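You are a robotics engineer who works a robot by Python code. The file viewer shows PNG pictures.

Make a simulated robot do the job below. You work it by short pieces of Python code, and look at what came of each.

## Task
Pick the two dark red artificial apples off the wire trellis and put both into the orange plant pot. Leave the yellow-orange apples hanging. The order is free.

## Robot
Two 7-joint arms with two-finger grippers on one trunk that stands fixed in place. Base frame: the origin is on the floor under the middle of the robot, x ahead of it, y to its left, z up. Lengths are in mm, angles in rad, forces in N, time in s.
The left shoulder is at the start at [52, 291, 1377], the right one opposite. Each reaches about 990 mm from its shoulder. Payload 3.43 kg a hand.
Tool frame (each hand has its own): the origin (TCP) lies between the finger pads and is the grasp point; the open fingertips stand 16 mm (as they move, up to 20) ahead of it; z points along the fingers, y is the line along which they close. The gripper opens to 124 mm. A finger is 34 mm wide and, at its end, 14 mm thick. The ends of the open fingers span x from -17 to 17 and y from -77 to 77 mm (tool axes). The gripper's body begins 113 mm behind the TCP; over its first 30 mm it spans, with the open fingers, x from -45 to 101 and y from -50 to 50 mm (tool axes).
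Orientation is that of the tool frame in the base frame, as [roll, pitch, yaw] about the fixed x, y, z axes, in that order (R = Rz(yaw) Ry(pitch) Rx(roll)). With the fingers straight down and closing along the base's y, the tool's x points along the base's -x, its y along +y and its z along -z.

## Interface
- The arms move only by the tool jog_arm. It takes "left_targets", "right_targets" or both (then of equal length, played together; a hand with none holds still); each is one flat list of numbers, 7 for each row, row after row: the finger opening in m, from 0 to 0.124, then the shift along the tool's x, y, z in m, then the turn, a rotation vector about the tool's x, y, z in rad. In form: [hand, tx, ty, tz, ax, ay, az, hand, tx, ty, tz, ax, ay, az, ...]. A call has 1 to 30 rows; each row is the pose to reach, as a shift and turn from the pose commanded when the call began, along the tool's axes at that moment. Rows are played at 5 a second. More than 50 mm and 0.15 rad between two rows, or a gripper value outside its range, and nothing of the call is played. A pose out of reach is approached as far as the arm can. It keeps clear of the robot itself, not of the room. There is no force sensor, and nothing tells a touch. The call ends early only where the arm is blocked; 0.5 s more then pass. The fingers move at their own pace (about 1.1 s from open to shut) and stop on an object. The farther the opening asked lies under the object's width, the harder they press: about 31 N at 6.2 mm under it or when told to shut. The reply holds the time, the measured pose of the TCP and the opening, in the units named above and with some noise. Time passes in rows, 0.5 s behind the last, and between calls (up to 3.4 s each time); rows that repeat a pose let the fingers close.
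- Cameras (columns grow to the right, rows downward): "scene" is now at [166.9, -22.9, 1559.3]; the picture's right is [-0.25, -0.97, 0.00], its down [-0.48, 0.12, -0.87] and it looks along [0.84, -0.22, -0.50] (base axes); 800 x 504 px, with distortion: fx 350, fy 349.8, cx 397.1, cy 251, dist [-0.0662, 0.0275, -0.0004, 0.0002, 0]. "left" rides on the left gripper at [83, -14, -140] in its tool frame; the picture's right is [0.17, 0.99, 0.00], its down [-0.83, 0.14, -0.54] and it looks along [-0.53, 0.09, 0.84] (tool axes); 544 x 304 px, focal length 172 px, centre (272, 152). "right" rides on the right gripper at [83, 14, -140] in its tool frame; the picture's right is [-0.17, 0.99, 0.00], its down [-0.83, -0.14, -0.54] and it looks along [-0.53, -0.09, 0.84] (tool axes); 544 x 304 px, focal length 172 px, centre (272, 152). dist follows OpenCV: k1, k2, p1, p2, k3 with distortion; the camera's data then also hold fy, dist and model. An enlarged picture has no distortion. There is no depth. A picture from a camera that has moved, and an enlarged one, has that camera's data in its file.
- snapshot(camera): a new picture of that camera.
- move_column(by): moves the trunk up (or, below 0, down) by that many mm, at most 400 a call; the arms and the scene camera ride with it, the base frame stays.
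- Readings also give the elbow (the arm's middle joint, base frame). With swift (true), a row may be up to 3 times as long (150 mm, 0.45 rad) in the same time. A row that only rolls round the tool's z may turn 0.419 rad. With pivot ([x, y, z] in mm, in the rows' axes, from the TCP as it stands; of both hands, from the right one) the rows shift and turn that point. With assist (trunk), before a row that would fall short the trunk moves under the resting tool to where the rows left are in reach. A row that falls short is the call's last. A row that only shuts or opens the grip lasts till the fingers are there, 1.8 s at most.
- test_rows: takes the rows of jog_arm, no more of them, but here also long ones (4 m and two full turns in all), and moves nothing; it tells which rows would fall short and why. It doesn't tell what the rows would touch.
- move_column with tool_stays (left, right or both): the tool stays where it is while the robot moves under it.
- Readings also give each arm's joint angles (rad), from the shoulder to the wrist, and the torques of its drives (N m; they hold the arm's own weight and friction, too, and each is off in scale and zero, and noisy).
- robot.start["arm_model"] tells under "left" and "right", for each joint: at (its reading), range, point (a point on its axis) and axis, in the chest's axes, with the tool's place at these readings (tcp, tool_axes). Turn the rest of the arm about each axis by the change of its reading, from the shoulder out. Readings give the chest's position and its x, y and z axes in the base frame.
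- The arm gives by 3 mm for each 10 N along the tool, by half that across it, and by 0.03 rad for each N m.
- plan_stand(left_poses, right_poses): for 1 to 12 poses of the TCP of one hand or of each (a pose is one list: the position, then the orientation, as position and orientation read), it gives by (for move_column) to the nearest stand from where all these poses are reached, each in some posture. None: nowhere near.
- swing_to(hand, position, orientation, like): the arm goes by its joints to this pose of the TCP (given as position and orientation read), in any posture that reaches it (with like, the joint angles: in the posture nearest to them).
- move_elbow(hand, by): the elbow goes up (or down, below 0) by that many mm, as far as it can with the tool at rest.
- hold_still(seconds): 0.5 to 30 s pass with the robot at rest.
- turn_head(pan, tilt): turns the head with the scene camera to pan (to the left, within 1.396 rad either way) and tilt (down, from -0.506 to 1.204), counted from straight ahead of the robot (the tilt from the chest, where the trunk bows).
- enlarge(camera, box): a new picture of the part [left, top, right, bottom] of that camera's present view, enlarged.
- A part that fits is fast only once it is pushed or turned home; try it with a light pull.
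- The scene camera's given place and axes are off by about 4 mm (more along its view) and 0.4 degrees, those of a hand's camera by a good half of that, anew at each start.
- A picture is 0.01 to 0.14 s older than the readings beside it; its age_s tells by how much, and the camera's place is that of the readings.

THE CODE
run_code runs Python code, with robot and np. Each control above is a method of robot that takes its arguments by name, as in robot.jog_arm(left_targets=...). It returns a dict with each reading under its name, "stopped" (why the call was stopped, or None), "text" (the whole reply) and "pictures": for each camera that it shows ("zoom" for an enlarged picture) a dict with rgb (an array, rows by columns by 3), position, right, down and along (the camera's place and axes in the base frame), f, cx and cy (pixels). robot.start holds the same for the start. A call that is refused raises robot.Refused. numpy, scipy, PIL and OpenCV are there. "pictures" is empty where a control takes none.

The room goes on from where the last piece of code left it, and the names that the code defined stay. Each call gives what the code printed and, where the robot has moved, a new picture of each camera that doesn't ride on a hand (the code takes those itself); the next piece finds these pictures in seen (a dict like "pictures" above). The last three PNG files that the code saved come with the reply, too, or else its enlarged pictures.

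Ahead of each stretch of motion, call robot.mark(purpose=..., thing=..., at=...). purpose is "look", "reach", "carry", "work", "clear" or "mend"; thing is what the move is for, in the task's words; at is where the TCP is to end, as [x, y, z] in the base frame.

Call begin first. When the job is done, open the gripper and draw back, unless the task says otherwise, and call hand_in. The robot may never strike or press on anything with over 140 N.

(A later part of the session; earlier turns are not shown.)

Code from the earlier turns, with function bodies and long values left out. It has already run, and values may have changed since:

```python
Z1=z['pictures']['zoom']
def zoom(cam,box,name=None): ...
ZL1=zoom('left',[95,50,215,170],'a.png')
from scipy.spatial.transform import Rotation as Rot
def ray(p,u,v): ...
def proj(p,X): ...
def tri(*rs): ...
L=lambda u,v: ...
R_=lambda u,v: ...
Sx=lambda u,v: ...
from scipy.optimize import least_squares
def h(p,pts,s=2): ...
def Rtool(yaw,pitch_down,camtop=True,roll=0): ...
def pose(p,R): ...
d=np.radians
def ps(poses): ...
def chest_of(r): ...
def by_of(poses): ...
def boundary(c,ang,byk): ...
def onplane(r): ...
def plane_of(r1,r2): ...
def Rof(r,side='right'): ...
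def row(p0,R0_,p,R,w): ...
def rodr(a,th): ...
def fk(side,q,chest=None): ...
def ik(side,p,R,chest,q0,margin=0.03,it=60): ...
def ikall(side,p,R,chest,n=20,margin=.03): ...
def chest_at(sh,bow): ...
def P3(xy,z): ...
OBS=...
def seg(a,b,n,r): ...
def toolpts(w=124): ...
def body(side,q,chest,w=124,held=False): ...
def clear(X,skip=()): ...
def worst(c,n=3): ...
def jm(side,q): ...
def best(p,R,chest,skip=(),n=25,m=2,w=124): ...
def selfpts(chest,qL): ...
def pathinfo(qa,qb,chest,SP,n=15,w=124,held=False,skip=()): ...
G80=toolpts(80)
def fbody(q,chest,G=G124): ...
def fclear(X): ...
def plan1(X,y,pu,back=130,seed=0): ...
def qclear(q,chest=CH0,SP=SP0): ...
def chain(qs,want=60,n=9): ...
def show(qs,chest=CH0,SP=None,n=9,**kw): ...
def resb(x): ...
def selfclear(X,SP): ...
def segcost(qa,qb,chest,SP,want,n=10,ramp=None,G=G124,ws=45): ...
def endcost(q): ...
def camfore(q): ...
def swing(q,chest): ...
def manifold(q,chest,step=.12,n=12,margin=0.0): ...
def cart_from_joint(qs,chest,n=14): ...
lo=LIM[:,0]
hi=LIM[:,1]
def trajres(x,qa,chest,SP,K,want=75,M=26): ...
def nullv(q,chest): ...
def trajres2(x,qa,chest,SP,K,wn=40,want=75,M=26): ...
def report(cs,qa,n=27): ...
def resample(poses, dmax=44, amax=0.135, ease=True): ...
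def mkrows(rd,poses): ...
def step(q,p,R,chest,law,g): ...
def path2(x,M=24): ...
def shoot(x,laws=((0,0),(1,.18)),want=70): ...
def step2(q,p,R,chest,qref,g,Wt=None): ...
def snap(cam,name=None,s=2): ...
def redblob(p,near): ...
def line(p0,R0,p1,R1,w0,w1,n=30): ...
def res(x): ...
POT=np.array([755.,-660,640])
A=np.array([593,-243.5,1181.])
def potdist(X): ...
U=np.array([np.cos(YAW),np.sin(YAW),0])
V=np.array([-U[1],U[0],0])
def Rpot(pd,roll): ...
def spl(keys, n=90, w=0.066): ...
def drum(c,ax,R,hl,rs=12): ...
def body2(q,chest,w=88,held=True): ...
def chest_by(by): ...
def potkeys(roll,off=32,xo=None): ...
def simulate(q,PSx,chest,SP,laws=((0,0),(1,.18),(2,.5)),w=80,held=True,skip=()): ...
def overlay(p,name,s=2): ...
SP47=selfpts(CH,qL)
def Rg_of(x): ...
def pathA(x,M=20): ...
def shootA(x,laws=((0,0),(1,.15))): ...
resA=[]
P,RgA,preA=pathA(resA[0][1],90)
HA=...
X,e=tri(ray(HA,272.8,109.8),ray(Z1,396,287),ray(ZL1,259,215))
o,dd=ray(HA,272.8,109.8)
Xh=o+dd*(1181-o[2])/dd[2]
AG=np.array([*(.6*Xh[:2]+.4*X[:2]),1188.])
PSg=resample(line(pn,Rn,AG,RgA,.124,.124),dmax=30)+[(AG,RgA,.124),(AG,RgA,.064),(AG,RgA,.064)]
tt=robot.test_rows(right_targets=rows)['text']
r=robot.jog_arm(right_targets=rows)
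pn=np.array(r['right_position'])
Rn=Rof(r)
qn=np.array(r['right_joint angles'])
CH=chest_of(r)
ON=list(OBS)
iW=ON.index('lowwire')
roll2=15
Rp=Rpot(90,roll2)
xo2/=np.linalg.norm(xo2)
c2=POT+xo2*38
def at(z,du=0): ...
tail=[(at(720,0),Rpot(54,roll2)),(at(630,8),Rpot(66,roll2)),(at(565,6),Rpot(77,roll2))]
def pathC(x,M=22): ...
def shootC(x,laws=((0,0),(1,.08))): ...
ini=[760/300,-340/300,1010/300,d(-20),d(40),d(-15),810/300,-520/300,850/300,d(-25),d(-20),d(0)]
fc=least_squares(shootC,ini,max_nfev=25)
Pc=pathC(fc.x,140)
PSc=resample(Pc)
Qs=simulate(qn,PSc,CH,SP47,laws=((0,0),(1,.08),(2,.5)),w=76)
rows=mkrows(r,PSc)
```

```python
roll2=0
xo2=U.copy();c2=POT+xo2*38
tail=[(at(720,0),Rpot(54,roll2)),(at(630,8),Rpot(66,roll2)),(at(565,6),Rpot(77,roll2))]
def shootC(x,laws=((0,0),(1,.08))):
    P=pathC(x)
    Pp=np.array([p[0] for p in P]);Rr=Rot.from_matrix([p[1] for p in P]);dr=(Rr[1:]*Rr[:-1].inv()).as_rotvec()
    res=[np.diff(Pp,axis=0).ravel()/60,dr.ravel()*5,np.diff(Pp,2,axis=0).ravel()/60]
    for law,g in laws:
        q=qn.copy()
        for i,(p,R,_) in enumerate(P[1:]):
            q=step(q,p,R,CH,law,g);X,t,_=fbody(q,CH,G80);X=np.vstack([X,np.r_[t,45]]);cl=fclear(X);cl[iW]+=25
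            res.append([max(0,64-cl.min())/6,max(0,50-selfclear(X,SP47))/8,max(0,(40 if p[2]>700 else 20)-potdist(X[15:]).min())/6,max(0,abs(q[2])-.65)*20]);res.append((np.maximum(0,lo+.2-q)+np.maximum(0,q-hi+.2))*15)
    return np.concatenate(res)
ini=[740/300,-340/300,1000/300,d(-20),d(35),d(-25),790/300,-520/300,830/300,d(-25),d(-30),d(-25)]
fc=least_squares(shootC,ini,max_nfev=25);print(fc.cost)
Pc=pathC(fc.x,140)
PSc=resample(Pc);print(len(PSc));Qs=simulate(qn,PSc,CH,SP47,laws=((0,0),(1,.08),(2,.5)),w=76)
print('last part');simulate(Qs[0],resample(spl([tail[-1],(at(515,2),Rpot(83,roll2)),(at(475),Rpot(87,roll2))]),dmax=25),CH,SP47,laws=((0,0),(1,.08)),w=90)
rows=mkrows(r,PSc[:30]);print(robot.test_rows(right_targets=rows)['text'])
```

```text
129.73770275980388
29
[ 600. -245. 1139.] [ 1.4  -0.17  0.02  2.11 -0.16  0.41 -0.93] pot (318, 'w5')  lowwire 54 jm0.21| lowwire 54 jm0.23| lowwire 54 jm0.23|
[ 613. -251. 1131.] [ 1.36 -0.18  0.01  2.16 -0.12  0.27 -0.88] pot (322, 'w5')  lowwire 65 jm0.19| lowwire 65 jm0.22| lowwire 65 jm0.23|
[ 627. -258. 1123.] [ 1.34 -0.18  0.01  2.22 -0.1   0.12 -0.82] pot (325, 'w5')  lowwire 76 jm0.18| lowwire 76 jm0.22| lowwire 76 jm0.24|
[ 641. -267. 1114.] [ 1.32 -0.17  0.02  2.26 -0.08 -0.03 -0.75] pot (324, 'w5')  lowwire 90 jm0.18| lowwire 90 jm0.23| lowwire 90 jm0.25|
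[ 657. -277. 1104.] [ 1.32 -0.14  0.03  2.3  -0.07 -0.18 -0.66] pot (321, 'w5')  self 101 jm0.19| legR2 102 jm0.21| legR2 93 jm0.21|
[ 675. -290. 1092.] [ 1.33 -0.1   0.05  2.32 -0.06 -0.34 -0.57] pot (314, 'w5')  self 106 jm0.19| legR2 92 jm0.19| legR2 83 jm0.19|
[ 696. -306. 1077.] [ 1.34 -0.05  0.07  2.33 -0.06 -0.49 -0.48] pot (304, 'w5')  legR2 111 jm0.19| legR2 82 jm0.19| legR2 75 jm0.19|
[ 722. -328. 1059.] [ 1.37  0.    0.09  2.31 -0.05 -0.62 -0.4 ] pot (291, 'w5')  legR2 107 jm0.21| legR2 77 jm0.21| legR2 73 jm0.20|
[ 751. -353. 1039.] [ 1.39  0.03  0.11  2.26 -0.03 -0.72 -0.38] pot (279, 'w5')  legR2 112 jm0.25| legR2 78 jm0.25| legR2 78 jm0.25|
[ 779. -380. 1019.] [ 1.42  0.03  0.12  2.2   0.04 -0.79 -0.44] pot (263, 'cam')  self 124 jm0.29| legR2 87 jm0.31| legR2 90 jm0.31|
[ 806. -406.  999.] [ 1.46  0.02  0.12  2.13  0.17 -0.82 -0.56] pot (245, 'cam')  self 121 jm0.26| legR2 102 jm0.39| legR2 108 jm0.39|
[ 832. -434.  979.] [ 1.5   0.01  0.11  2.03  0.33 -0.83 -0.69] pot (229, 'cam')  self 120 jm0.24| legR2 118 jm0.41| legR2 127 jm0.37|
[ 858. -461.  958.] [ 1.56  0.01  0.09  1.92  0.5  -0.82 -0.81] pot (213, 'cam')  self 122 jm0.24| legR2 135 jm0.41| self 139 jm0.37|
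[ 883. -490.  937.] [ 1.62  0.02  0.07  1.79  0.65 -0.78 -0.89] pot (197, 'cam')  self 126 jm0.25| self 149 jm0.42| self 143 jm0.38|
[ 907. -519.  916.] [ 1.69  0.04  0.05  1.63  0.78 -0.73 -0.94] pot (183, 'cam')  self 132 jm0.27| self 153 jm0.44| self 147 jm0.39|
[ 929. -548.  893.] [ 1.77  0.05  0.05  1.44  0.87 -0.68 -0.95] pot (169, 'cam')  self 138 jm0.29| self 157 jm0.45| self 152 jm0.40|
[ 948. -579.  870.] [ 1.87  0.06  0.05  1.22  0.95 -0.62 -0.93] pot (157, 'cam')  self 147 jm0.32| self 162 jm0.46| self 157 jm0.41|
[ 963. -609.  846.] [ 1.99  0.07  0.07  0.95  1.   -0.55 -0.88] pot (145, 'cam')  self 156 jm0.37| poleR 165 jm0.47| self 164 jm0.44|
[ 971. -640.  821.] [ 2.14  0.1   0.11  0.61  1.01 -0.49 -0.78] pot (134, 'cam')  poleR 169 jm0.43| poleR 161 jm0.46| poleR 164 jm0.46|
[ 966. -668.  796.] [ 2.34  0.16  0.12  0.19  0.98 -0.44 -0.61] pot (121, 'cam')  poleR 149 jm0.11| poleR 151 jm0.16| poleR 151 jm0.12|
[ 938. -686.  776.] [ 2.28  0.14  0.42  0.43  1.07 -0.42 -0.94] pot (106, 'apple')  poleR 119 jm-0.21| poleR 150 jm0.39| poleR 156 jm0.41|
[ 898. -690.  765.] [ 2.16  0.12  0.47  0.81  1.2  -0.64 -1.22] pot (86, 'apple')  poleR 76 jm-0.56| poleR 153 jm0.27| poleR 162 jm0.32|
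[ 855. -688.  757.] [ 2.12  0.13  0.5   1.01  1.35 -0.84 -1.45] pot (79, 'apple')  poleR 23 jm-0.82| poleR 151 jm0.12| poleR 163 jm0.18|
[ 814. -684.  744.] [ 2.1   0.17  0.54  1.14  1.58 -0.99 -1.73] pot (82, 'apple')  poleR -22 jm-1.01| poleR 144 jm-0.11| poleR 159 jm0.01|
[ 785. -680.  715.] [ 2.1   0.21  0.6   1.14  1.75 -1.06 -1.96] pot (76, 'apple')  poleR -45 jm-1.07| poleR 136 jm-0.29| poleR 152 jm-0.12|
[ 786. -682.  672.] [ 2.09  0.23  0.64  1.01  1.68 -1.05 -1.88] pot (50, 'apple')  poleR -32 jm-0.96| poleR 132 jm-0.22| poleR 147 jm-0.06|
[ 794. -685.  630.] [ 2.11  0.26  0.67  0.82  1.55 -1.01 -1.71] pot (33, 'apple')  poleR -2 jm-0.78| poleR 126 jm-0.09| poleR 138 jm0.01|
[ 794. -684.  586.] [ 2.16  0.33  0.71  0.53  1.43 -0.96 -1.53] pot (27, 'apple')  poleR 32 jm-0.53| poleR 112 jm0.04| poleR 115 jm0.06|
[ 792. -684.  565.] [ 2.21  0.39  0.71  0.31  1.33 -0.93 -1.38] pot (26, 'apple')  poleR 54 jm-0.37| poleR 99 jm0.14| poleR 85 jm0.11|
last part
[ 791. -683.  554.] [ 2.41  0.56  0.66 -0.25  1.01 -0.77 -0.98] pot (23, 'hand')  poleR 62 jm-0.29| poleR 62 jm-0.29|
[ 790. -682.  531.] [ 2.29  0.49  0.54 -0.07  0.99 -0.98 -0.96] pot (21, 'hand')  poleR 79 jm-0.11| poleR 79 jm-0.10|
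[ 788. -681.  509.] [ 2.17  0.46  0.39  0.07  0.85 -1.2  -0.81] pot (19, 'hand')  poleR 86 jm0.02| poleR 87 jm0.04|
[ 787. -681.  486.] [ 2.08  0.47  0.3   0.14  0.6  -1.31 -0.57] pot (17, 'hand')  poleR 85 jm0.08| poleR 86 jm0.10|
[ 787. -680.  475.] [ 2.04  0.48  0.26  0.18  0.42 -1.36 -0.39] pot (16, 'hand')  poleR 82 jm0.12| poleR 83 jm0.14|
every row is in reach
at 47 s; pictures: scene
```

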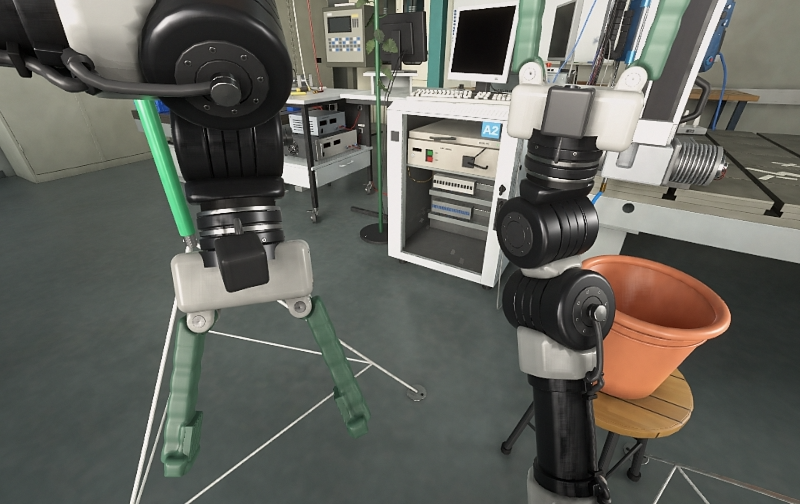

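```python
xa=resA[0][1];k1=(xa[3:6]*300,Rtool(xa[6],-xa[7],False,xa[8]));k2=(xa[9:12]*300,Rtool(xa[12],-xa[13],False,xa[14]));print(k1[0],np.degrees(xa[6:9]),k2[0],np.degrees(xa[12:15]))
for roll2 in(-25,0):
    Rp=Rpot(90,roll2);xo2=-Rp[:,0].copy();xo2[2]=0;xo2/=np.linalg.norm(xo2);c2=POT+xo2*38
    tail=[(at(700,8),Rpot(54,roll2)),(at(625,10),Rpot(65,roll2)),(at(565,6),Rpot(75,roll2))]
    keys=[(pn,Rn),(k2[0]+[0,0,25],k2[1]),(k1[0]+[15,0,0],Rtool(xa[6],-xa[7],False,xa[8]*.6))]+tail
    PSc=resample(spl(keys,140,.064));print(roll2,len(PSc));Qs=simulate(qn,PSc,CH,SP47,laws=((0,0),(1,.08),(2,.5)),w=76)
    print('last part');simulate(Qs[0],resample(spl([tail[-1],(at(515,2),Rpot(83,roll2)),(at(475),Rpot(87,roll2))]),dmax=25),CH,SP47,laws=((0,0),(1,.08)),w=90)
```

```text
-0.15  0.03  2.13 -0.13  0.31 -0.91] pot (302, 'w5')  lowwire 84 jm0.22| lowwire 84 jm0.25| lowwire 84 jm0.26|
[ 649. -272. 1096.] [ 1.31 -0.14  0.04  2.16 -0.1   0.2  -0.88] pot (295, 'w5')  self 105 jm0.22| legR2 98 jm0.26| legR2 94 jm0.28|
[ 670. -284. 1077.] [ 1.28 -0.12  0.05  2.18 -0.07  0.08 -0.86] pot (290, 'w5')  legR2 103 jm0.22| legR2 87 jm0.28| legR2 82 jm0.29|
[ 690. -297. 1057.] [ 1.25 -0.11  0.05  2.21 -0.05 -0.06 -0.83] pot (285, 'w5')  legR2 98 jm0.23| legR2 76 jm0.30| legR2 71 jm0.30|
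[ 708. -309. 1037.] [ 1.24 -0.08  0.06  2.23 -0.03 -0.2  -0.81] pot (277, 'cam')  legR2 93 jm0.24| legR2 66 jm0.28| legR2 61 jm0.28|
[ 724. -321. 1017.] [ 1.23 -0.06  0.07  2.26 -0.01 -0.34 -0.79] pot (263, 'cam')  legR2 88 jm0.25| legR2 57 jm0.26| legR2 53 jm0.26|
[ 738. -333.  996.] [ 1.23 -0.03  0.08  2.27  0.01 -0.49 -0.76] pot (250, 'cam')  legR2 84 jm0.24| legR2 48 jm0.24| legR2 46 jm0.24|
[ 749. -345.  974.] [ 1.24  0.01  0.09  2.29  0.01 -0.65 -0.73] pot (239, 'cam')  legR2 79 jm0.22| legR2 40 jm0.22| legR2 41 jm0.22|
[ 759. -358.  953.] [ 1.25  0.05  0.1   2.3   0.01 -0.8  -0.69] pot (229, 'cam')  legR2 75 jm0.22| legR2 32 jm0.22| legR2 37 jm0.22|
[ 767. -373.  931.] [ 1.27  0.1   0.11  2.3  -0.   -0.96 -0.63] pot (217, 'cam')  legR2 71 jm0.22| legR2 26 jm0.22| legR2 34 jm0.22|
[ 774. -390.  908.] [ 1.29  0.15  0.14  2.28 -0.08 -1.1  -0.51] pot (206, 'cam')  legR2 69 jm0.23| legR2 22 jm0.23| legR2 33 jm0.23|
[ 780. -409.  886.] [ 1.34  0.14  0.24  2.26 -0.35 -1.23 -0.32] pot (194, 'cam')  legR2 79 jm0.26| legR2 33 jm0.26| legR2 48 jm0.26|
[ 785. -431.  863.] [ 1.44  0.01  0.45  2.21 -0.71 -1.36 -0.21] pot (183, 'cam')  legR2 100 jm0.30| legR2 91 jm0.31| legR2 94 jm0.30|
[ 788. -457.  841.] [ 1.53 -0.06  0.57  2.15 -0.81 -1.49 -0.24] pot (171, 'cam')  legR2 106 jm0.35| legR2 132 jm0.34| legR2 122 jm0.35|
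[ 791. -486.  819.] [ 1.57 -0.03  0.59  2.08 -0.77 -1.58 -0.26] pot (145, 'apple')  legR2 102 jm0.42| legR2 136 jm0.37| legR2 124 jm0.39|
[ 793. -520.  798.] [ 1.59  0.04  0.59  1.99 -0.72 -1.65 -0.23] pot (119, 'apple')  legR2 95 jm0.37| legR2 127 jm0.35| legR2 117 jm0.36|
[ 795. -558.  779.] [ 1.6   0.13  0.57  1.89 -0.66 -1.7  -0.19] pot (100, 'apple')  legR2 89 jm0.32| legR2 115 jm0.31| legR2 108 jm0.31|
[ 796. -596.  762.] [ 1.62  0.22  0.55  1.78 -0.61 -1.73 -0.13] pot (85, 'hand')  legR2 84 jm0.29| legR2 103 jm0.28| legR2 99 jm0.28|
[ 797. -634.  741.] [ 1.63  0.3   0.52  1.65 -0.55 -1.74 -0.09] pot (77, 'hand')  legR2 81 jm0.28| legR2 93 jm0.27| legR2 91 jm0.27|
[ 799. -664.  712.] [ 1.65  0.37  0.49  1.5  -0.5  -1.74 -0.05] pot (67, 'hand')  legR2 78 jm0.28| poleR 85 jm0.27| legR2 85 jm0.27|
[ 801. -673.  671.] [ 1.66  0.4   0.47  1.37 -0.47 -1.73 -0.05] pot (41, 'apple')  poleR 76 jm0.28| poleR 78 jm0.27| poleR 78 jm0.27|
[ 801. -671.  629.] [ 1.66  0.41  0.46  1.25 -0.45 -1.73 -0.06] pot (32, 'apple')  poleR 76 jm0.28| poleR 77 jm0.28| poleR 77 jm0.28|
[ 799. -669.  586.] [ 1.68  0.43  0.44  1.1  -0.42 -1.72 -0.07] pot (28, 'apple')  poleR 75 jm0.28| poleR 74 jm0.28| poleR 74 jm0.28|
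[ 798. -668.  565.] [ 1.7   0.44  0.42  1.01 -0.4  -1.71 -0.08] pot (27, 'apple')  poleR 74 jm0.29| poleR 73 jm0.29| poleR 72 jm0.30|
last part
[ 797. -668.  554.] [ 1.7   0.44  0.38  0.98 -0.21 -1.71 -0.24] pot (22, 'hand')  poleR 74 jm0.30| poleR 74 jm0.30|
[ 795. -667.  531.] [ 1.74  0.46  0.35  0.85 -0.2  -1.68 -0.24] pot (21, 'hand')  poleR 73 jm0.32| poleR 73 jm0.32|
[ 794. -666.  509.] [ 1.78  0.47  0.33  0.72 -0.19 -1.64 -0.25] pot (19, 'hand')  poleR 72 jm0.37| poleR 73 jm0.37|
[ 793. -665.  486.] [ 1.82  0.49  0.29  0.58 -0.17 -1.58 -0.26] pot (17, 'hand')  poleR 72 jm0.43| poleR 73 jm0.43|
[ 793. -665.  475.] [ 1.86  0.5   0.27  0.48 -0.15 -1.53 -0.28] pot (16, 'hand')  poleR 73 jm0.44| poleR 73 jm0.44|
0 27
[ 605. -247. 1134.] [ 1.4  -0.16  0.02  2.1  -0.16  0.42 -0.94] pot (311, 'w5')  lowwire 60 jm0.23| lowwire 60 jm0.24| lowwire 60 jm0.24|
[ 628. -259. 1116.] [ 1.35 -0.16  0.03  2.13 -0.13  0.31 -0.91] pot (304, 'w5')  lowwire 84 jm0.22| lowwire 84 jm0.25| lowwire 84 jm0.26|
[ 652. -271. 1096.] [ 1.31 -0.15  0.03  2.16 -0.1   0.19 -0.89] pot (298, 'w5')  self 104 jm0.22| legR2 101 jm0.26| legR2 96 jm0.27|
[ 674. -283. 1076.] [ 1.28 -0.13  0.04  2.18 -0.07  0.06 -0.86] pot (293, 'w5')  self 103 jm0.22| legR2 89 jm0.27| legR2 84 jm0.29|
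[ 694. -296. 1055.] [ 1.25 -0.11  0.05  2.21 -0.04 -0.08 -0.83] pot (287, 'w5')  legR2 100 jm0.22| legR2 78 jm0.29| legR2 72 jm0.30|
[ 712. -309. 1034.] [ 1.24 -0.09  0.06  2.24 -0.02 -0.22 -0.81] pot (276, 'cam')  legR2 94 jm0.23| legR2 67 jm0.28| legR2 61 jm0.28|
[ 727. -323. 1012.] [ 1.23 -0.05  0.08  2.26 -0.01 -0.37 -0.78] pot (260, 'cam')  legR2 87 jm0.25| legR2 56 jm0.25| legR2 51 jm0.25|
[ 740. -338.  990.] [ 1.23 -0.02  0.09  2.28  0.   -0.53 -0.75] pot (245, 'cam')  legR2 80 jm0.23| legR2 44 jm0.23| legR2 42 jm0.23|
[ 751. -353.  967.] [ 1.24  0.03  0.1   2.29  0.   -0.69 -0.72] pot (232, 'cam')  legR2 71 jm0.22| legR2 32 jm0.22| legR2 33 jm0.22|
[ 760. -369.  944.] [ 1.25  0.09  0.12  2.3  -0.02 -0.85 -0.66] pot (220, 'cam')  legR2 63 jm0.21| legR2 21 jm0.21| legR2 26 jm0.21|
[ 768. -386.  921.] [ 1.27  0.16  0.13  2.29 -0.07 -1.   -0.56] pot (207, 'cam')  legR2 55 jm0.22| legR2 13 jm0.22| legR2 20 jm0.22|
[ 775. -404.  898.] [ 1.29  0.23  0.18  2.27 -0.25 -1.14 -0.36] pot (194, 'cam')  legR2 52 jm0.24| legR2 5 jm0.24| legR2 17 jm0.24|
[ 781. -425.  874.] [ 1.38  0.17  0.35  2.23 -0.71 -1.26 -0.09] pot (183, 'cam')  legR2 82 jm0.28| legR2 38 jm0.28| legR2 52 jm0.28|
[ 786. -447.  851.] [ 1.58 -0.06  0.65  2.15 -1.25 -1.42  0.03] pot (172, 'cam')  legR2 131 jm0.32| self 142 jm0.21| self 139 jm0.34|
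[ 790. -473.  828.] [ 1.71 -0.15  0.82  2.08 -1.37 -1.58 -0.05] pot (156, 'apple')  self 139 jm0.33| self 134 jm0.10| self 136 jm0.29|
[ 793. -502.  807.] [ 1.72 -0.09  0.81  1.99 -1.29 -1.68 -0.04] pot (129, 'apple')  legR2 140 jm0.38| self 143 jm0.18| self 145 jm0.34|
[ 794. -533.  790.] [ 1.72 -0.01  0.78  1.91 -1.21 -1.73  0.02] pot (110, 'apple')  legR2 130 jm0.33| self 154 jm0.26| legR2 154 jm0.30|
[ 795. -563.  778.] [ 1.71  0.07  0.74  1.84 -1.12 -1.75  0.11] pot (99, 'hand')  legR2 119 jm0.30| legR2 150 jm0.25| legR2 141 jm0.27|
[ 794. -590.  772.] [ 1.7   0.15  0.69  1.77 -1.04 -1.76  0.2 ] pot (95, 'hand')  legR2 109 jm0.29| legR2 135 jm0.25| legR2 128 jm0.26|
[ 794. -616.  766.] [ 1.69  0.22  0.66  1.71 -0.95 -1.75  0.28] pot (97, 'hand')  legR2 101 jm0.28| legR2 121 jm0.26| legR2 116 jm0.26|
[ 793. -640.  758.] [ 1.69  0.28  0.62  1.65 -0.87 -1.75  0.36] pot (98, 'hand')  legR2 93 jm0.28| legR2 109 jm0.26| legR2 106 jm0.27|
[ 793. -662.  745.] [ 1.69  0.34  0.59  1.57 -0.78 -1.74  0.43] pot (95, 'hand')  legR2 87 jm0.28| poleR 95 jm0.27| poleR 94 jm0.27|
[ 793. -680.  718.] [ 1.68  0.38  0.56  1.47 -0.7  -1.73  0.49] pot (73, 'apple')  poleR 80 jm0.28| poleR 83 jm0.27| poleR 83 jm0.27|
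[ 795. -687.  675.] [ 1.68  0.41  0.54  1.35 -0.65 -1.73  0.5 ] pot (43, 'apple')  poleR 75 jm0.28| poleR 76 jm0.28| poleR 76 jm0.28|
[ 796. -686.  631.] [ 1.68  0.43  0.52  1.22 -0.62 -1.72  0.48] pot (31, 'apple')  poleR 72 jm0.29| poleR 71 jm0.29| poleR 71 jm0.29|
[ 794. -684.  587.] [ 1.7   0.46  0.48  1.06 -0.57 -1.71  0.46] pot (27, 'apple')  poleR 69 jm0.29| poleR 67 jm0.30| poleR 66 jm0.30|
[ 792. -684.  565.] [ 1.72  0.47  0.45  0.96 -0.54 -1.69  0.45] pot (26, 'apple')  poleR 67 jm0.31| poleR 65 jm0.31| poleR 64 jm0.32|
last part
[ 791. -683.  554.] [ 1.72  0.47  0.42  0.93 -0.39 -1.69  0.32] pot (23, 'hand')  poleR 66 jm0.32| poleR 66 jm0.32|
[ 790. -682.  531.] [ 1.76  0.49  0.38  0.8  -0.36 -1.66  0.31] pot (21, 'hand')  poleR 64 jm0.35| poleR 65 jm0.35|
[ 788. -681.  509.] [ 1.8   0.51  0.34  0.66 -0.32 -1.61  0.28] pot (19, 'hand')  poleR 63 jm0.40| poleR 64 jm0.39|
[ 787. -681.  486.] [ 1.85  0.53  0.29  0.5  -0.28 -1.54  0.25] pot (17, 'hand')  poleR 63 jm0.46| poleR 64 jm0.47|
[ 787. -680.  475.] [ 1.9   0.54  0.25  0.39 -0.23 -1.48  0.21] pot (16, 'hand')  poleR 65 jm0.34| poleR 65 jm0.35|
at 47 s; pictures: none, as the robot has not moved
```

```python
roll2=-20
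Rp=Rpot(90,roll2);xo2=-Rp[:,0].copy();xo2[2]=0;xo2/=np.linalg.norm(xo2);c2=POT+xo2*33
tail=[(at(700,8),Rpot(54,roll2)),(at(625,10),Rpot(65,roll2)),(at(565,6),Rpot(75,roll2))]
def summ(PSx,laws=((0,0),(1,.08),(1,.18),(2,.5))):
    o=[]
    for lw in laws:
        q=qn.copy();cl=[];jmn=9
        for p,R,_ in PSx:
            q=step(q,p,R,CH,*lw);X=np.vstack(list(body2(q,CH,76).values()));c=clear(X,('pot','lowwire'));cl.append(min(c.values()));jmn=min(jmn,jm('right',q))
        o.append((int(min(cl)),round(jmn,2)))
    return o
cands={}
for nm,(pa,pb) in dict(a=([770,-300,1030],[860,-450,860]),b=([790,-290,1040],[880,-420,880]),c=([810,-310,1040],[880,-450,880])).items():
    for yb,rb in((-25,-35),(-20,-45)):
        keys=[(pn,Rn),(np.array(pa,float),Rtool(d(-10),d(-42),False,d(-38))),(np.array(pb,float),Rtool(d(yb),d(15),False,d(rb)))]+tail
        PSx=resample(spl(keys,140,.064));cands[(nm,yb)]=PSx;print(nm,yb,len(PSx),summ(PSx))
```

```text
a -25 25 [(115, np.float64(-0.2)), (108, np.float64(-0.31)), (87, np.float64(-0.39)), (100, np.float64(-0.21))]
a -20 25 [(110, np.float64(-0.47)), (48, np.float64(0.05)), (59, np.float64(0.25)), (51, np.float64(0.06))]
b -25 26 [(116, np.float64(-0.18)), (115, np.float64(-0.28)), (104, np.float64(-0.34)), (114, np.float64(-0.19))]
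b -20 26 [(114, np.float64(-0.33)), (111, np.float64(-0.54)), (53, np.float64(0.16)), (116, np.float64(-0.45))]
c -25 26 [(115, np.float64(-0.25)), (113, np.float64(-0.38)), (104, np.float64(-0.52)), (115, np.float64(-0.26))]
c -20 26 [(102, np.float64(-0.59)), (54, np.float64(0.23)), (63, np.float64(0.25)), (53, np.float64(0.22))]
at 47 s; pictures: none, as the robot has not moved
```

```python
qh,ok=ik('right',*tail[0],CH,[1.62,.38,.45,1.48,-.3,-1.73,-.2]);print(ok,qh)
keys=[(pn,Rn)]
for s,dq in((.3,[-.06,0,0,0,0,0,0]),(.62,[-.03,0,0,.02,0,-.15,0]),(.85,[0,0,0,.08,0,-.22,0])):
    q=qn+(qh-qn)*s+np.array(dq);keys.append(fk('right',q,CH)[:2]);print(keys[-1][0],keys[-1][1][:,2])
PSc=resample(spl(keys+tail,160,.064));print(len(PSc),summ(PSc))
Qs=simulate(qn,PSc,CH,SP47,laws=((0,0),(1,.08),(2,.5)),w=76)
if len(PSc)<=30:rows=mkrows(r,PSc);print(robot.test_rows(right_targets=rows)['text'])
```

```text
True [ 1.625  0.396  0.441  1.491 -0.261 -1.739 -0.14 ]
[ 831.313 -316.586 1020.214] [0.74  0.055 0.671]
[ 911.446 -492.442  830.256] [ 0.964 -0.202 -0.175]
[ 829.087 -607.028  749.421] [ 0.677 -0.33  -0.658]
25 [(70, np.float64(0.24)), (61, np.float64(0.25)), (43, np.float64(0.26)), (72, np.float64(0.25))]
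[ 613. -246. 1135.] [ 1.41 -0.15  0.02  2.07 -0.16  0.43 -0.94] pot (307, 'w5')  lowwire 60 jm0.24| lowwire 60 jm0.25| lowwire 60 jm0.25|
[ 653. -253. 1119.] [ 1.4  -0.13  0.03  2.04 -0.15  0.35 -0.9 ] pot (291, 'w5')  lowwire 86 jm0.25| lowwire 86 jm0.28| lowwire 86 jm0.28|
[ 692. -262. 1103.] [ 1.39 -0.09  0.04  2.02 -0.13  0.25 -0.86] pot (275, 'w5')  lowwire 117 jm0.27| legR2 108 jm0.31| legR2 106 jm0.32|
[ 730. -272. 1085.] [ 1.39 -0.06  0.05  1.99 -0.12  0.15 -0.82] pot (259, 'w5')  legR2 111 jm0.30| legR2 99 jm0.35| legR2 98 jm0.35|
[ 766. -284. 1065.] [ 1.4  -0.02  0.06  1.96 -0.12  0.04 -0.77] pot (244, 'w5')  legR2 106 jm0.33| legR2 92 jm0.39| legR2 92 jm0.39|
[ 800. -299. 1044.] [ 1.41  0.03  0.07  1.93 -0.12 -0.07 -0.72] pot (228, 'w5')  legR2 102 jm0.36| legR2 86 jm0.43| legR2 88 jm0.42|
[ 831. -316. 1021.] [ 1.42  0.07  0.08  1.9  -0.13 -0.18 -0.67] pot (214, 'w5')  legR2 99 jm0.38| legR2 80 jm0.47| legR2 84 jm0.45|
[ 857. -337.  995.] [ 1.43  0.11  0.09  1.88 -0.13 -0.29 -0.62] pot (200, 'w5')  legR2 96 jm0.41| legR2 74 jm0.51| legR2 81 jm0.47|
[ 879. -360.  968.] [ 1.43  0.14  0.1   1.85 -0.14 -0.4  -0.57] pot (187, 'w5')  legR2 93 jm0.44| legR2 69 jm0.54| legR2 79 jm0.50|
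[ 896. -385.  940.] [ 1.44  0.18  0.11  1.82 -0.15 -0.52 -0.51] pot (175, 'w5')  legR2 91 jm0.46| legR2 66 jm0.58| legR2 77 jm0.52|
[ 908. -411.  912.] [ 1.45  0.21  0.12  1.8  -0.16 -0.63 -0.46] pot (160, 'cam')  legR2 91 jm0.48| legR2 63 jm0.61| legR2 77 jm0.54|
[ 915. -437.  885.] [ 1.46  0.24  0.14  1.77 -0.18 -0.75 -0.4 ] pot (144, 'cam')  legR2 91 jm0.50| legR2 61 jm0.64| legR2 77 jm0.56|
[ 917. -462.  860.] [ 1.48  0.27  0.16  1.75 -0.21 -0.87 -0.34] pot (129, 'cam')  legR2 93 jm0.51| legR2 61 jm0.67| legR2 79 jm0.57|
[ 913. -486.  836.] [ 1.49  0.28  0.19  1.74 -0.26 -0.99 -0.29] pot (117, 'cam')  legR2 94 jm0.53| legR2 63 jm0.69| legR2 81 jm0.59|
[ 904. -508.  815.] [ 1.52  0.29  0.23  1.72 -0.32 -1.13 -0.24] pot (111, 'cam')  legR2 94 jm0.56| legR2 67 jm0.69| legR2 84 jm0.60|
[ 890. -530.  797.] [ 1.54  0.28  0.28  1.72 -0.38 -1.27 -0.21] pot (108, 'cam')  legR2 93 jm0.59| legR2 74 jm0.68| legR2 87 jm0.62|
[ 871. -552.  780.] [ 1.56  0.27  0.33  1.7  -0.41 -1.41 -0.2 ] pot (103, 'apple')  legR2 90 jm0.59| legR2 82 jm0.60| legR2 87 jm0.59|
[ 851. -576.  765.] [ 1.59  0.28  0.38  1.69 -0.4  -1.53 -0.19] pot (85, 'apple')  legR2 86 jm0.48| legR2 87 jm0.48| legR2 86 jm0.48|
[ 831. -605.  751.] [ 1.6   0.3   0.41  1.66 -0.37 -1.62 -0.18] pot (73, 'hand')  legR2 81 jm0.39| legR2 87 jm0.39| legR2 83 jm0.39|
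[ 812. -635.  736.] [ 1.61  0.34  0.43  1.61 -0.33 -1.69 -0.15] pot (69, 'hand')  legR2 76 jm0.32| legR2 84 jm0.32| legR2 78 jm0.32|
[ 797. -664.  713.] [ 1.62  0.38  0.44  1.53 -0.29 -1.73 -0.13] pot (69, 'hand')  legR2 71 jm0.28| legR2 78 jm0.28| legR2 73 jm0.28|
[ 793. -676.  673.] [ 1.63  0.4   0.44  1.42 -0.27 -1.74 -0.13] pot (48, 'apple')  legR2 70 jm0.27| legR2 75 jm0.26| legR2 72 jm0.27|
[ 796. -673.  630.] [ 1.64  0.41  0.43  1.3  -0.26 -1.74 -0.13] pot (37, 'apple')  legR2 73 jm0.27| poleR 76 jm0.27| legR2 74 jm0.27|
[ 794. -671.  587.] [ 1.66  0.42  0.41  1.14 -0.24 -1.73 -0.14] pot (32, 'apple')  poleR 75 jm0.27| poleR 74 jm0.27| poleR 75 jm0.27|
[ 792. -670.  565.] [ 1.68  0.43  0.4   1.05 -0.23 -1.73 -0.15] pot (30, 'cam')  poleR 75 jm0.28| poleR 73 jm0.28| poleR 74 jm0.28|
every row is in reach
at 47 s; pictures: scene
```

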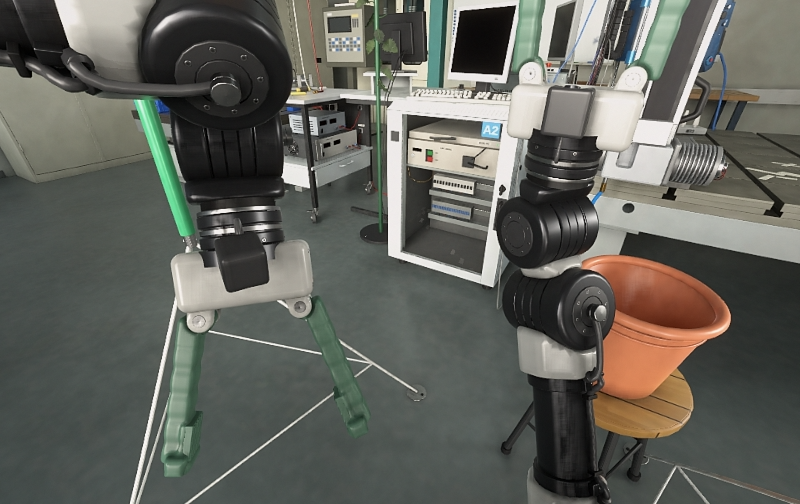

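```python
dn=spl(keys+tail,240,.064);i0=next(i for i,p in enumerate(dn) if p[0][2]<725)
PSc=resample([dn[0]]+dn[1:i0+1],ease=False);PSc=[resample(dn[:i0+1])[0]]+PSc+resample(dn[i0:],dmax=30,ease=False)
PSc=PSc[:-1]+[((PSc[-2][0]*.35+PSc[-1][0]*.65),PSc[-1][1],.064),PSc[-1]];print(len(PSc),[tuple(p[0].round()) for p in PSc[-9:]])
rows=mkrows(r,PSc);tt=robot.test_rows(right_targets=rows)['text'];print(tt)
if tt.startswith('every'):
    robot.mark(purpose='carry',thing='dark red apple (near one) to the orange plant pot',at=[float(v) for v in at(475)])
    r=robot.jog_arm(right_targets=rows);print(r['text']);HP4=snap('right');overlay(HP4,'a.png')
```

```text
28 [(np.float64(820.0), np.float64(-622.0), np.float64(742.0)), (np.float64(803.0), np.float64(-653.0), np.float64(725.0)), (np.float64(795.0), np.float64(-670.0), np.float64(704.0)), (np.float64(793.0), np.float64(-676.0), np.float64(677.0)), (np.float64(795.0), np.float64(-675.0), np.float64(649.0)), (np.float64(796.0), np.float64(-672.0), np.float64(621.0)), (np.float64(795.0), np.float64(-671.0), np.float64(593.0)), (np.float64(793.0), np.float64(-671.0), np.float64(575.0)), (np.float64(792.0), np.float64(-670.0), np.float64(565.0))]
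every row is in reach
time: 53.3
left_position: [528.7, 37.4, 774.4]
left_orientation: [-3.139, -0.45, -3.142]
left_width: 124.1
left_joint angles: [2.96, 0.063, -1.843, 1.527, -1.466, 1.016, 2.944]
left_joint torques: [22.69, 1.93, 7.59, -5.34, -0.33, 0.4, 0.14]
left_elbow: [502.4, 285.1, 1092.6]
right_position: [791.7, -672.4, 562.2]
right_orientation: [-3.049, 0.24, 2.936]
right_width: 72.9
right_joint angles: [1.674, 0.436, 0.349, 1.052, -0.009, -1.724, -0.328]
right_joint torques: [31.05, 13.93, -0.28, 8.5, 0.17, 0.54, -0.08]
right_elbow: [447.2, -461.8, 689.1]
right joints allow a turn about the tool's z of: [4.887, -4.014]
trunk travel left (down, up): [-55.0, 536.0]
chest position: [157.6, 0.9, 906.2]
chest axes: [[0.6795, 0.0001, -0.7337], [0.0, 1.0, 0.0001], [0.7337, -0.0001, 0.6795]]
head pan, tilt: [-0.253, 0.518]
at 53 s; pictures: scene, a.png
```

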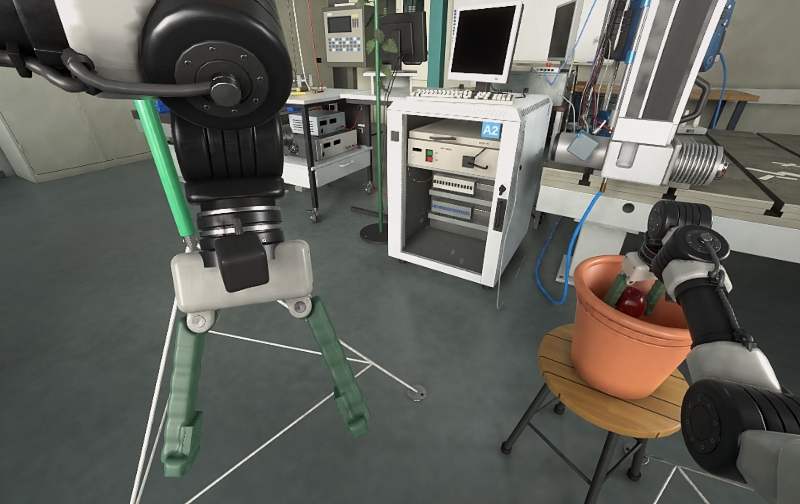

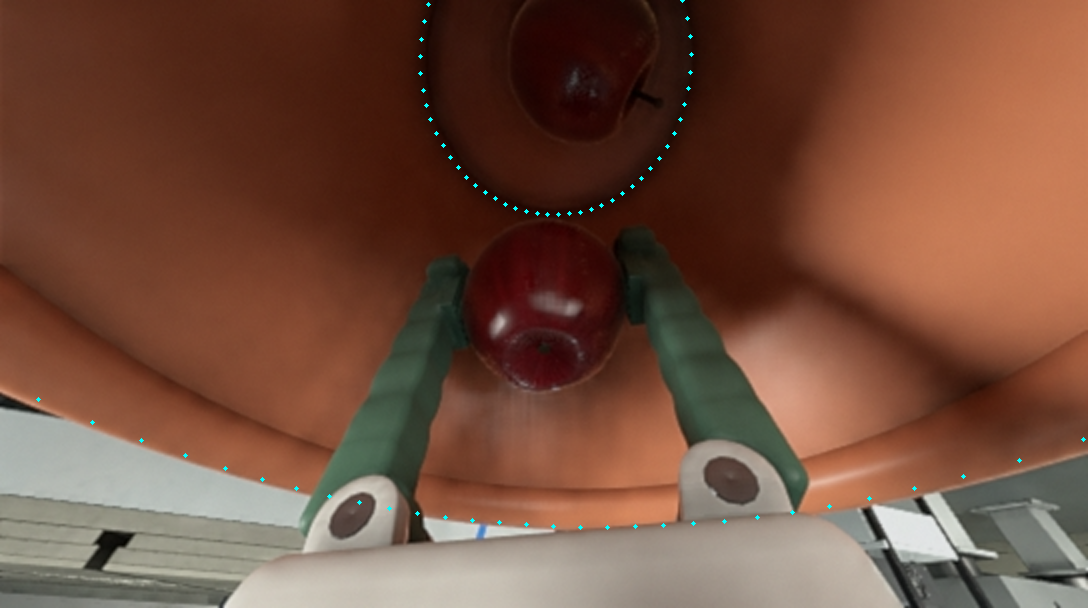

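```python
o,dd=ray(HP4,584/2,63/2);A1=o+dd*(452-o[2])/dd[2];print(A1,(A1-POT)@U,(A1-POT)@V)
pn=np.array(r['right_position']);Rn=Rof(r);qn=np.array(r['right_joint angles']);CH=chest_of(r)
for roll in(-20,-5,10,25):
  for off in(38,44,50):
    fr=(POT-A1);fr[2]=0;fr/=np.linalg.norm(fr)
    Rp=Rpot(85,roll);xo=-Rp[:,0].copy();xo[2]=0;xo/=np.linalg.norm(xo);dirn=(xo+fr)/np.linalg.norm(xo+fr)
    p=POT+dirn*off;hd=np.linalg.norm((p-A1)[:2]);zc=452+np.sqrt(max(0,77**2-hd**2));p[2]=max(zc-7+3,468)
    q,ok=ik('right',p,Rp,CH,qn);pr=body2(q,CH,86,False)
    ap=np.array([np.r_[p-7*Rp[:,2],38]])
    print(roll,off,p.round(),'hd %d'%hd,ok,q[[3,5]].round(2),{k_:int(potdist(v).min()) for k_,v in pr.items() if k_ in('fore','w5','hand','cam')},'apple-wall',int(potdist(ap)[0]),'fing-A1',int((np.linalg.norm(pr['hand'][:,:3]-A1,axis=1)-pr['hand'][:,3]).min()-39))
```

```text
[ 734.409 -632.354  452.   ] -32.220469217303005 12.252657293659563
-20 38 [ 787. -681.  477.] hd 71 True [ 0.58 -1.55] {'fore': 38, 'w5': 40, 'hand': 9, 'cam': 32} apple-wall 22 fing-A1 8
-20 44 [ 792. -684.  468.] hd 77 True [ 0.45 -1.47] {'fore': 40, 'w5': 41, 'hand': 3, 'cam': 36} apple-wall 15 fing-A1 12
-20 50 [ 797. -687.  468.] hd 83 True [ 0.3  -1.39] {'fore': 52, 'w5': 50, 'hand': -2, 'cam': 42} apple-wall 9 fing-A1 17
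-5 38 [ 784. -685.  475.] hd 72 True [ 0.57 -1.54] {'fore': 37, 'w5': 38, 'hand': 11, 'cam': 32} apple-wall 22 fing-A1 18
-5 44 [ 789. -689.  468.] hd 77 True [ 0.46 -1.48] {'fore': 40, 'w5': 40, 'hand': 6, 'cam': 36} apple-wall 15 fing-A1 22
-5 50 [ 793. -692.  468.] hd 83 True [ 0.31 -1.4 ] {'fore': 51, 'w5': 49, 'hand': 1, 'cam': 42} apple-wall 9 fing-A1 27
10 38 [ 780. -688.  474.] hd 72 True [ 0.57 -1.54] {'fore': 37, 'w5': 38, 'hand': 14, 'cam': 32} apple-wall 21 fing-A1 27
10 44 [ 784. -693.  468.] hd 78 True [ 0.46 -1.47] {'fore': 40, 'w5': 41, 'hand': 9, 'cam': 37} apple-wall 15 fing-A1 32
10 50 [ 789. -697.  468.] hd 84 True [ 0.33 -1.41] {'fore': 50, 'w5': 48, 'hand': 4, 'cam': 42} apple-wall 9 fing-A1 36
25 38 [ 777. -691.  474.] hd 72 True [ 0.56 -1.54] {'fore': 37, 'w5': 38, 'hand': 16, 'cam': 32} apple-wall 21 fing-A1 31
25 44 [ 780. -696.  468.] hd 78 True [ 0.46 -1.47] {'fore': 40, 'w5': 41, 'hand': 11, 'cam': 36} apple-wall 15 fing-A1 35
25 50 [ 783. -701.  468.] hd 84 True [ 0.35 -1.42] {'fore': 49, 'w5': 47, 'hand': 6, 'cam': 41} apple-wall 9 fing-A1 40
at 53 s; pictures: none, as the robot has not moved
```

```python
pf=np.array([780.5,-692.5,467.]);Rf=Rpot(85,14)
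PSi=resample(spl([(pn,Rn),(np.array([785,-688,518.]),Rpot(81,0)),(pf,Rf)],w=.064),dmax=22)
simulate(qn,PSi,CH,SP47,laws=((0,0),(1,.08)),w=76,held=False)
rows=mkrows(r,PSi);tt=robot.test_rows(right_targets=rows)['text'];print(tt)
if tt.startswith('every'):
    robot.mark(purpose='carry',thing='dark red apple (near one) to the orange plant pot',at=[float(v) for v in pf])
    r=robot.jog_arm(right_targets=rows);print(r['text']);HP5=snap('right');overlay(HP5,'a.png')
```

```text
[ 791. -675.  557.] [ 1.68  0.44  0.34  1.02  0.02 -1.72 -0.29] pot (28, 'hand')  poleR 73 jm0.29| poleR 73 jm0.29|
[ 789. -681.  545.] [ 1.7   0.45  0.33  0.95  0.06 -1.7  -0.23] pot (25, 'hand')  poleR 72 jm0.31| poleR 72 jm0.31|
[ 786. -685.  530.] [ 1.72  0.46  0.32  0.87  0.1  -1.67 -0.17] pot (21, 'hand')  poleR 71 jm0.33| poleR 71 jm0.33|
[ 784. -689.  513.] [ 1.75  0.47  0.32  0.78  0.14 -1.64 -0.1 ] pot (19, 'hand')  poleR 72 jm0.37| poleR 71 jm0.37|
[ 783. -691.  495.] [ 1.77  0.47  0.31  0.69  0.17 -1.59 -0.04] pot (17, 'hand')  poleR 72 jm0.42| poleR 72 jm0.42|
[ 781. -692.  476.] [ 1.81  0.48  0.3   0.57  0.19 -1.53  0.02] pot (15, 'hand')  poleR 73 jm0.48| poleR 73 jm0.47|
[ 780. -692.  467.] [ 1.83  0.49  0.3   0.51  0.19 -1.5   0.05] pot (14, 'hand')  poleR 74 jm0.47| poleR 73 jm0.47|
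every row is in reach
time: 55.2
left_position: [528.5, 37.5, 774.5]
left_orientation: [-3.139, -0.45, -3.142]
left_width: 124.1
left_joint angles: [2.96, 0.063, -1.843, 1.527, -1.466, 1.016, 2.944]
left_joint torques: [22.42, 2.71, 7.61, -5.24, -0.35, 0.3, 0.26]
left_elbow: [502.4, 285.1, 1092.6]
right_position: [780.8, -694.2, 468.4]
right_orientation: [3.118, 0.084, 2.325]
right_width: 72.9
right_joint angles: [1.831, 0.485, 0.305, 0.511, 0.213, -1.501, 0.037]
right_joint torques: [32.21, 11.83, -0.26, 8.76, 0.19, 0.12, -0.07]
right_elbow: [470.7, -481.6, 740.2]
right joints allow a turn about the tool's z of: [3.316, -3.665]
trunk travel left (down, up): [-55.0, 536.0]
chest position: [157.3, 1.0, 906.2]
chest axes: [[0.6797, 0.0, -0.7335], [0.0, 1.0, 0.0], [0.7335, 0.0, 0.6797]]
head pan, tilt: [-0.253, 0.518]
at 55 s; pictures: scene, a.png
```

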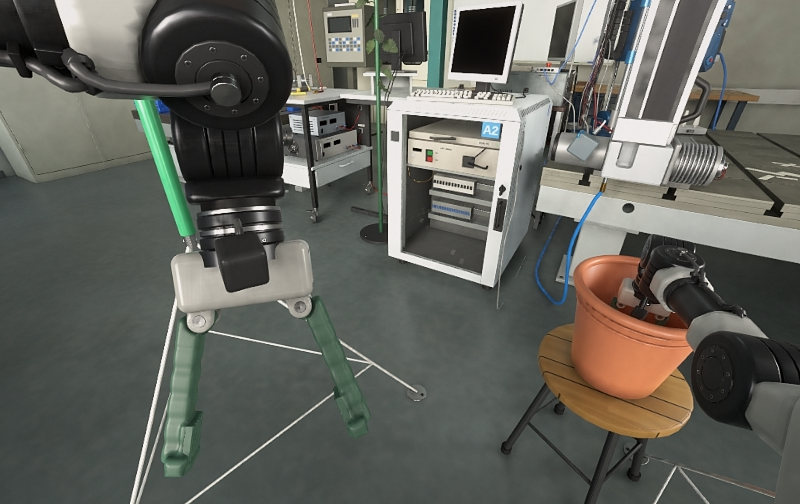

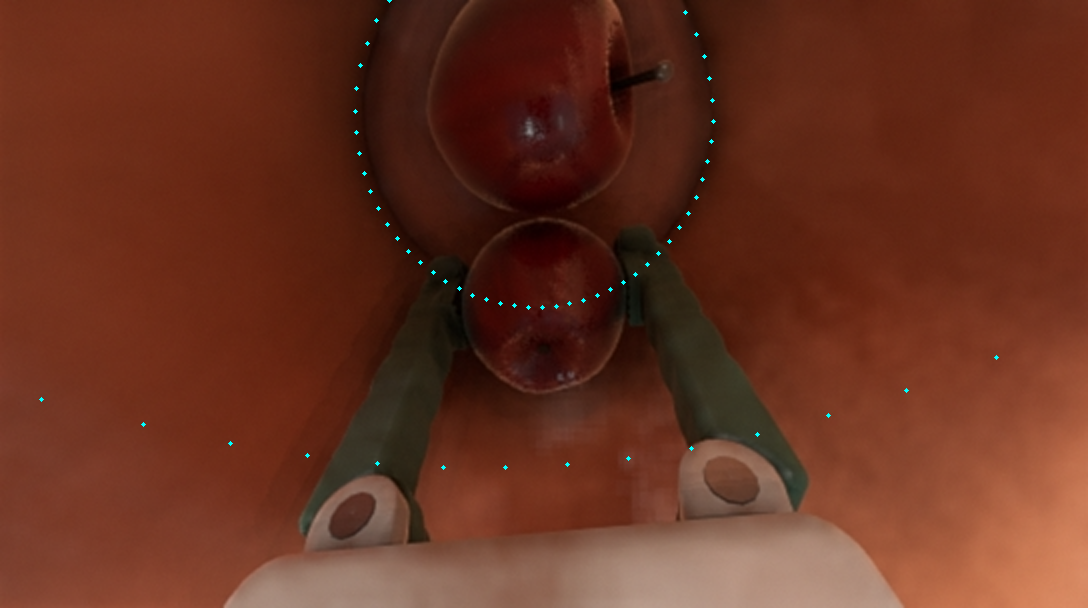

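```python
pn=np.array(r['right_position']);Rn=Rof(r);qn=np.array(r['right_joint angles'])
pu_=np.array([783,-674,580.]);Ru_=Rpot(73,0)
PSo=[(pn,Rn,.087),(pn,Rn,.087)]+resample(spl([(pn,Rn),(np.array([781,-685,520.]),Rpot(81,8)),(pu_,Ru_)],w=.087),dmax=32)
simulate(qn,PSo,CH,SP47,laws=((0,0),),w=87,held=False)
rows=mkrows(r,PSo);tt=robot.test_rows(right_targets=rows)['text'];print(tt)
if tt.startswith('every'):
    robot.mark(purpose='clear',thing='dark red apple (near one) in the orange plant pot',at=[float(v) for v in pu_])
    r=robot.jog_arm(right_targets=rows);print(r['text']);HP6=snap('right');overlay(HP6,'a.png')
```

```text
Traceback (most recent call last):
  File "code64", line 5, in <module>
    simulate(qn,PSo,CH,SP47,laws=((0,0),),w=87,held=False)
    ~~~~~~~~^^^^^^^^^^^^^^^^^^^^^^^^^^^^^^^^^^^^^^^^^^^^^^
  File "code46", line 18, in simulate
    print(p.round(),Qs[1].round(2),'pot',min(pt),s)
                    ~~^^^
IndexError: list index out of range
at 55 s; pictures: none, as the robot has not moved
```

```python
simulate(qn,PSo,CH,SP47,laws=((0,0),(1,.08)),w=87,held=False)
rows=mkrows(r,PSo);tt=robot.test_rows(right_targets=rows)['text'];print(tt)
if tt.startswith('every'):
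    robot.mark(purpose='clear',thing='dark red apple (near one) in the orange plant pot',at=[float(v) for v in pu_])
    r=robot.jog_arm(right_targets=rows);print(r['text']);HP6=snap('right');overlay(HP6,'a.png')
```

```text
[ 781. -694.  468.] [ 1.84  0.49  0.3   0.49  0.2  -1.49  0.05] pot (9, 'hand')  poleR 73 jm0.45| poleR 73 jm0.46|
[ 781. -694.  468.] [ 1.84  0.49  0.3   0.49  0.19 -1.49  0.06] pot (9, 'hand')  poleR 73 jm0.45| poleR 73 jm0.46|
[ 781. -692.  482.] [ 1.79  0.48  0.31  0.62  0.19 -1.56  0.03] pot (13, 'hand')  poleR 73 jm0.45| poleR 73 jm0.45|
[ 781. -687.  510.] [ 1.74  0.46  0.31  0.79  0.19 -1.65 -0.01] pot (20, 'hand')  poleR 73 jm0.36| poleR 72 jm0.36|
[ 781. -682.  538.] [ 1.69  0.45  0.32  0.95  0.17 -1.71 -0.05] pot (25, 'cam')  poleR 72 jm0.30| poleR 72 jm0.30|
[ 782. -677.  566.] [ 1.65  0.44  0.33  1.09  0.15 -1.75 -0.08] pot (28, 'cam')  poleR 72 jm0.26| poleR 72 jm0.26|
[ 783. -674.  580.] [ 1.64  0.43  0.33  1.15  0.14 -1.76 -0.1 ] pot (33, 'cam')  poleR 72 jm0.25| poleR 72 jm0.25|
every row is in reach
time: 57.3
left_position: [528.5, 37.4, 774.4]
left_orientation: [-3.139, -0.45, -3.142]
left_width: 124.1
left_joint angles: [2.958, 0.063, -1.843, 1.527, -1.466, 1.016, 2.944]
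left_joint torques: [22.55, 2.87, 7.74, -5.14, -0.26, 0.23, 0.25]
left_elbow: [502.4, 285.1, 1092.6]
right_position: [781.1, -673.7, 580.6]
right_orientation: [-3.139, 0.298, 2.575]
right_width: 87.2
right_joint angles: [1.632, 0.435, 0.318, 1.169, 0.187, -1.766, -0.134]
right_joint torques: [30.5, 14.52, 0.28, 7.97, 0.07, 0.59, -0.16]
right_elbow: [440.3, -462.8, 674.4]
right joints allow a turn about the tool's z of: [4.189, -4.189]
trunk travel left (down, up): [-55.0, 536.0]
chest position: [157.4, 1.0, 906.2]
chest axes: [[0.6796, 0.0, -0.7336], [0.0, 1.0, 0.0], [0.7336, 0.0, 0.6796]]
head pan, tilt: [-0.253, 0.518]
at 57 s; pictures: scene, a.png
```

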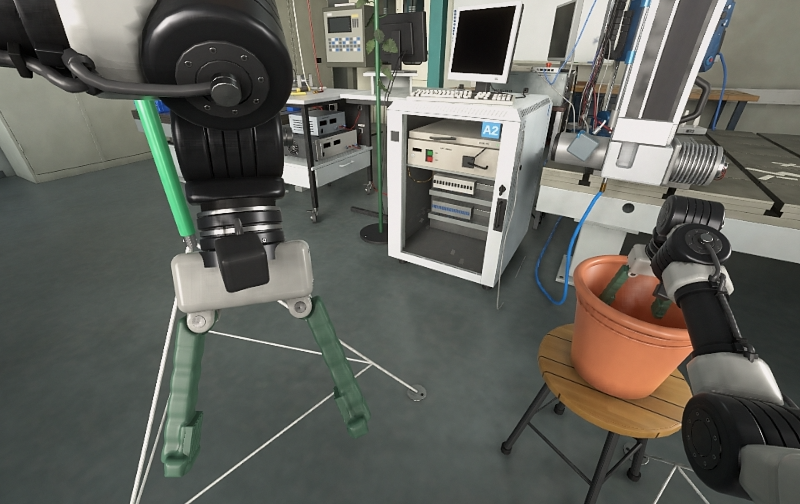

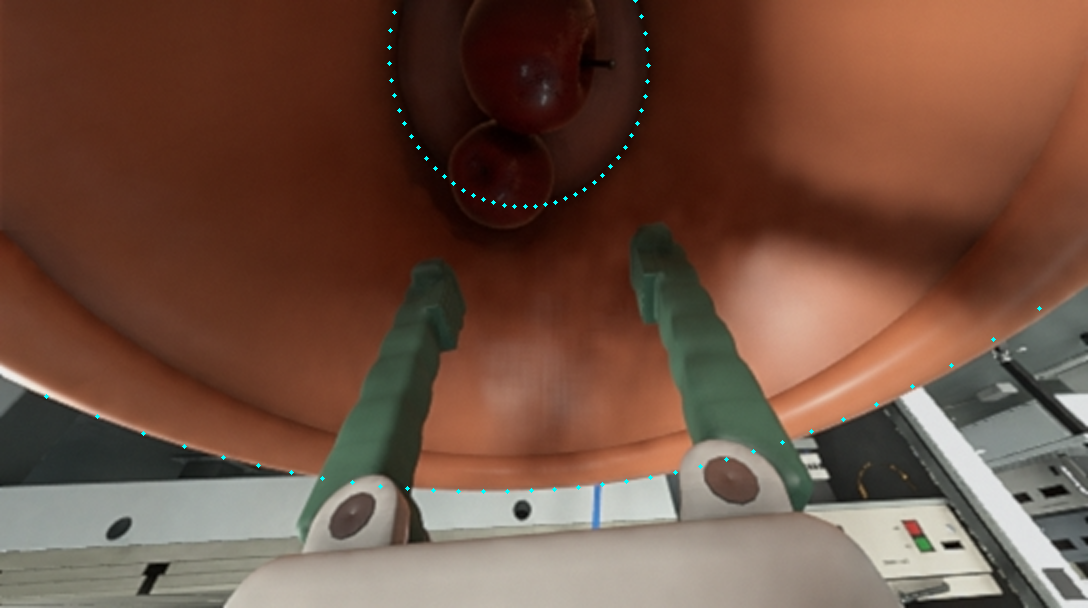

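```python
pn=np.array(r['right_position']);Rn=Rof(r);qn=np.array(r['right_joint angles'])
pe_=np.array([850,-520,860.])
ks=[(pn,Rn),(np.array([790,-670,690.]),Rpot(55,-8)),(np.array([815,-610,775.]),Rtool(d(-27),d(38),False,d(-12))),(pe_,Rtool(d(-17),d(18),False,d(-12)))]
PSe=resample(spl(ks,w=.087),dmax=42)
PSe=[(p,R,float(np.interp(p[2],[690,800],[.087,.124]))) for p,R,_ in PSe]
simulate(qn,PSe,CH,SP47,laws=((0,0),(1,.08),(2,.5)),w=100,held=False)
rows=mkrows(r,PSe);print(robot.test_rows(right_targets=rows)['text'])
```

```text
[ 782. -675.  600.] [ 1.62  0.44  0.32  1.23  0.18 -1.77 -0.15] pot (32, 'hand')  poleR 70 jm0.24| poleR 70 jm0.24| poleR 70 jm0.24|
[ 784. -677.  638.] [ 1.61  0.44  0.33  1.35  0.16 -1.77 -0.17] pot (35, 'hand')  legR2 66 jm0.24| legR2 66 jm0.24| legR2 66 jm0.24|
[ 788. -674.  677.] [ 1.59  0.43  0.33  1.46  0.14 -1.75 -0.2 ] pot (46, 'hand')  legR2 65 jm0.26| legR2 65 jm0.26| legR2 65 jm0.26|
[ 795. -661.  712.] [ 1.59  0.41  0.32  1.56  0.13 -1.73 -0.22] pot (60, 'hand')  legR2 66 jm0.28| legR2 66 jm0.28| legR2 66 jm0.28|
[ 803. -639.  743.] [ 1.58  0.39  0.31  1.65  0.11 -1.69 -0.24] pot (76, 'hand')  legR2 69 jm0.31| legR2 69 jm0.31| legR2 69 jm0.31|
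[ 813. -614.  770.] [ 1.57  0.35  0.29  1.73  0.1  -1.65 -0.25] pot (98, 'hand')  legR2 73 jm0.36| legR2 73 jm0.36| legR2 73 jm0.36|
[ 824. -588.  797.] [ 1.57  0.31  0.28  1.79  0.09 -1.59 -0.27] pot (125, 'hand')  legR2 80 jm0.41| legR2 80 jm0.41| legR2 80 jm0.41|
[ 834. -561.  822.] [ 1.57  0.25  0.29  1.84  0.07 -1.53 -0.3 ] pot (150, 'cam')  legR2 89 jm0.48| legR2 89 jm0.48| legR2 89 jm0.48|
[ 845. -534.  848.] [ 1.58  0.19  0.3   1.88  0.05 -1.45 -0.33] pot (162, 'cam')  legR2 103 jm0.56| legR2 102 jm0.56| legR2 103 jm0.56|
[ 850. -520.  860.] [ 1.58  0.15  0.31  1.89  0.03 -1.4  -0.35] pot (167, 'cam')  legR2 111 jm0.55| legR2 110 jm0.55| legR2 111 jm0.55|
every row is in reach
at 57 s; pictures: scene
```

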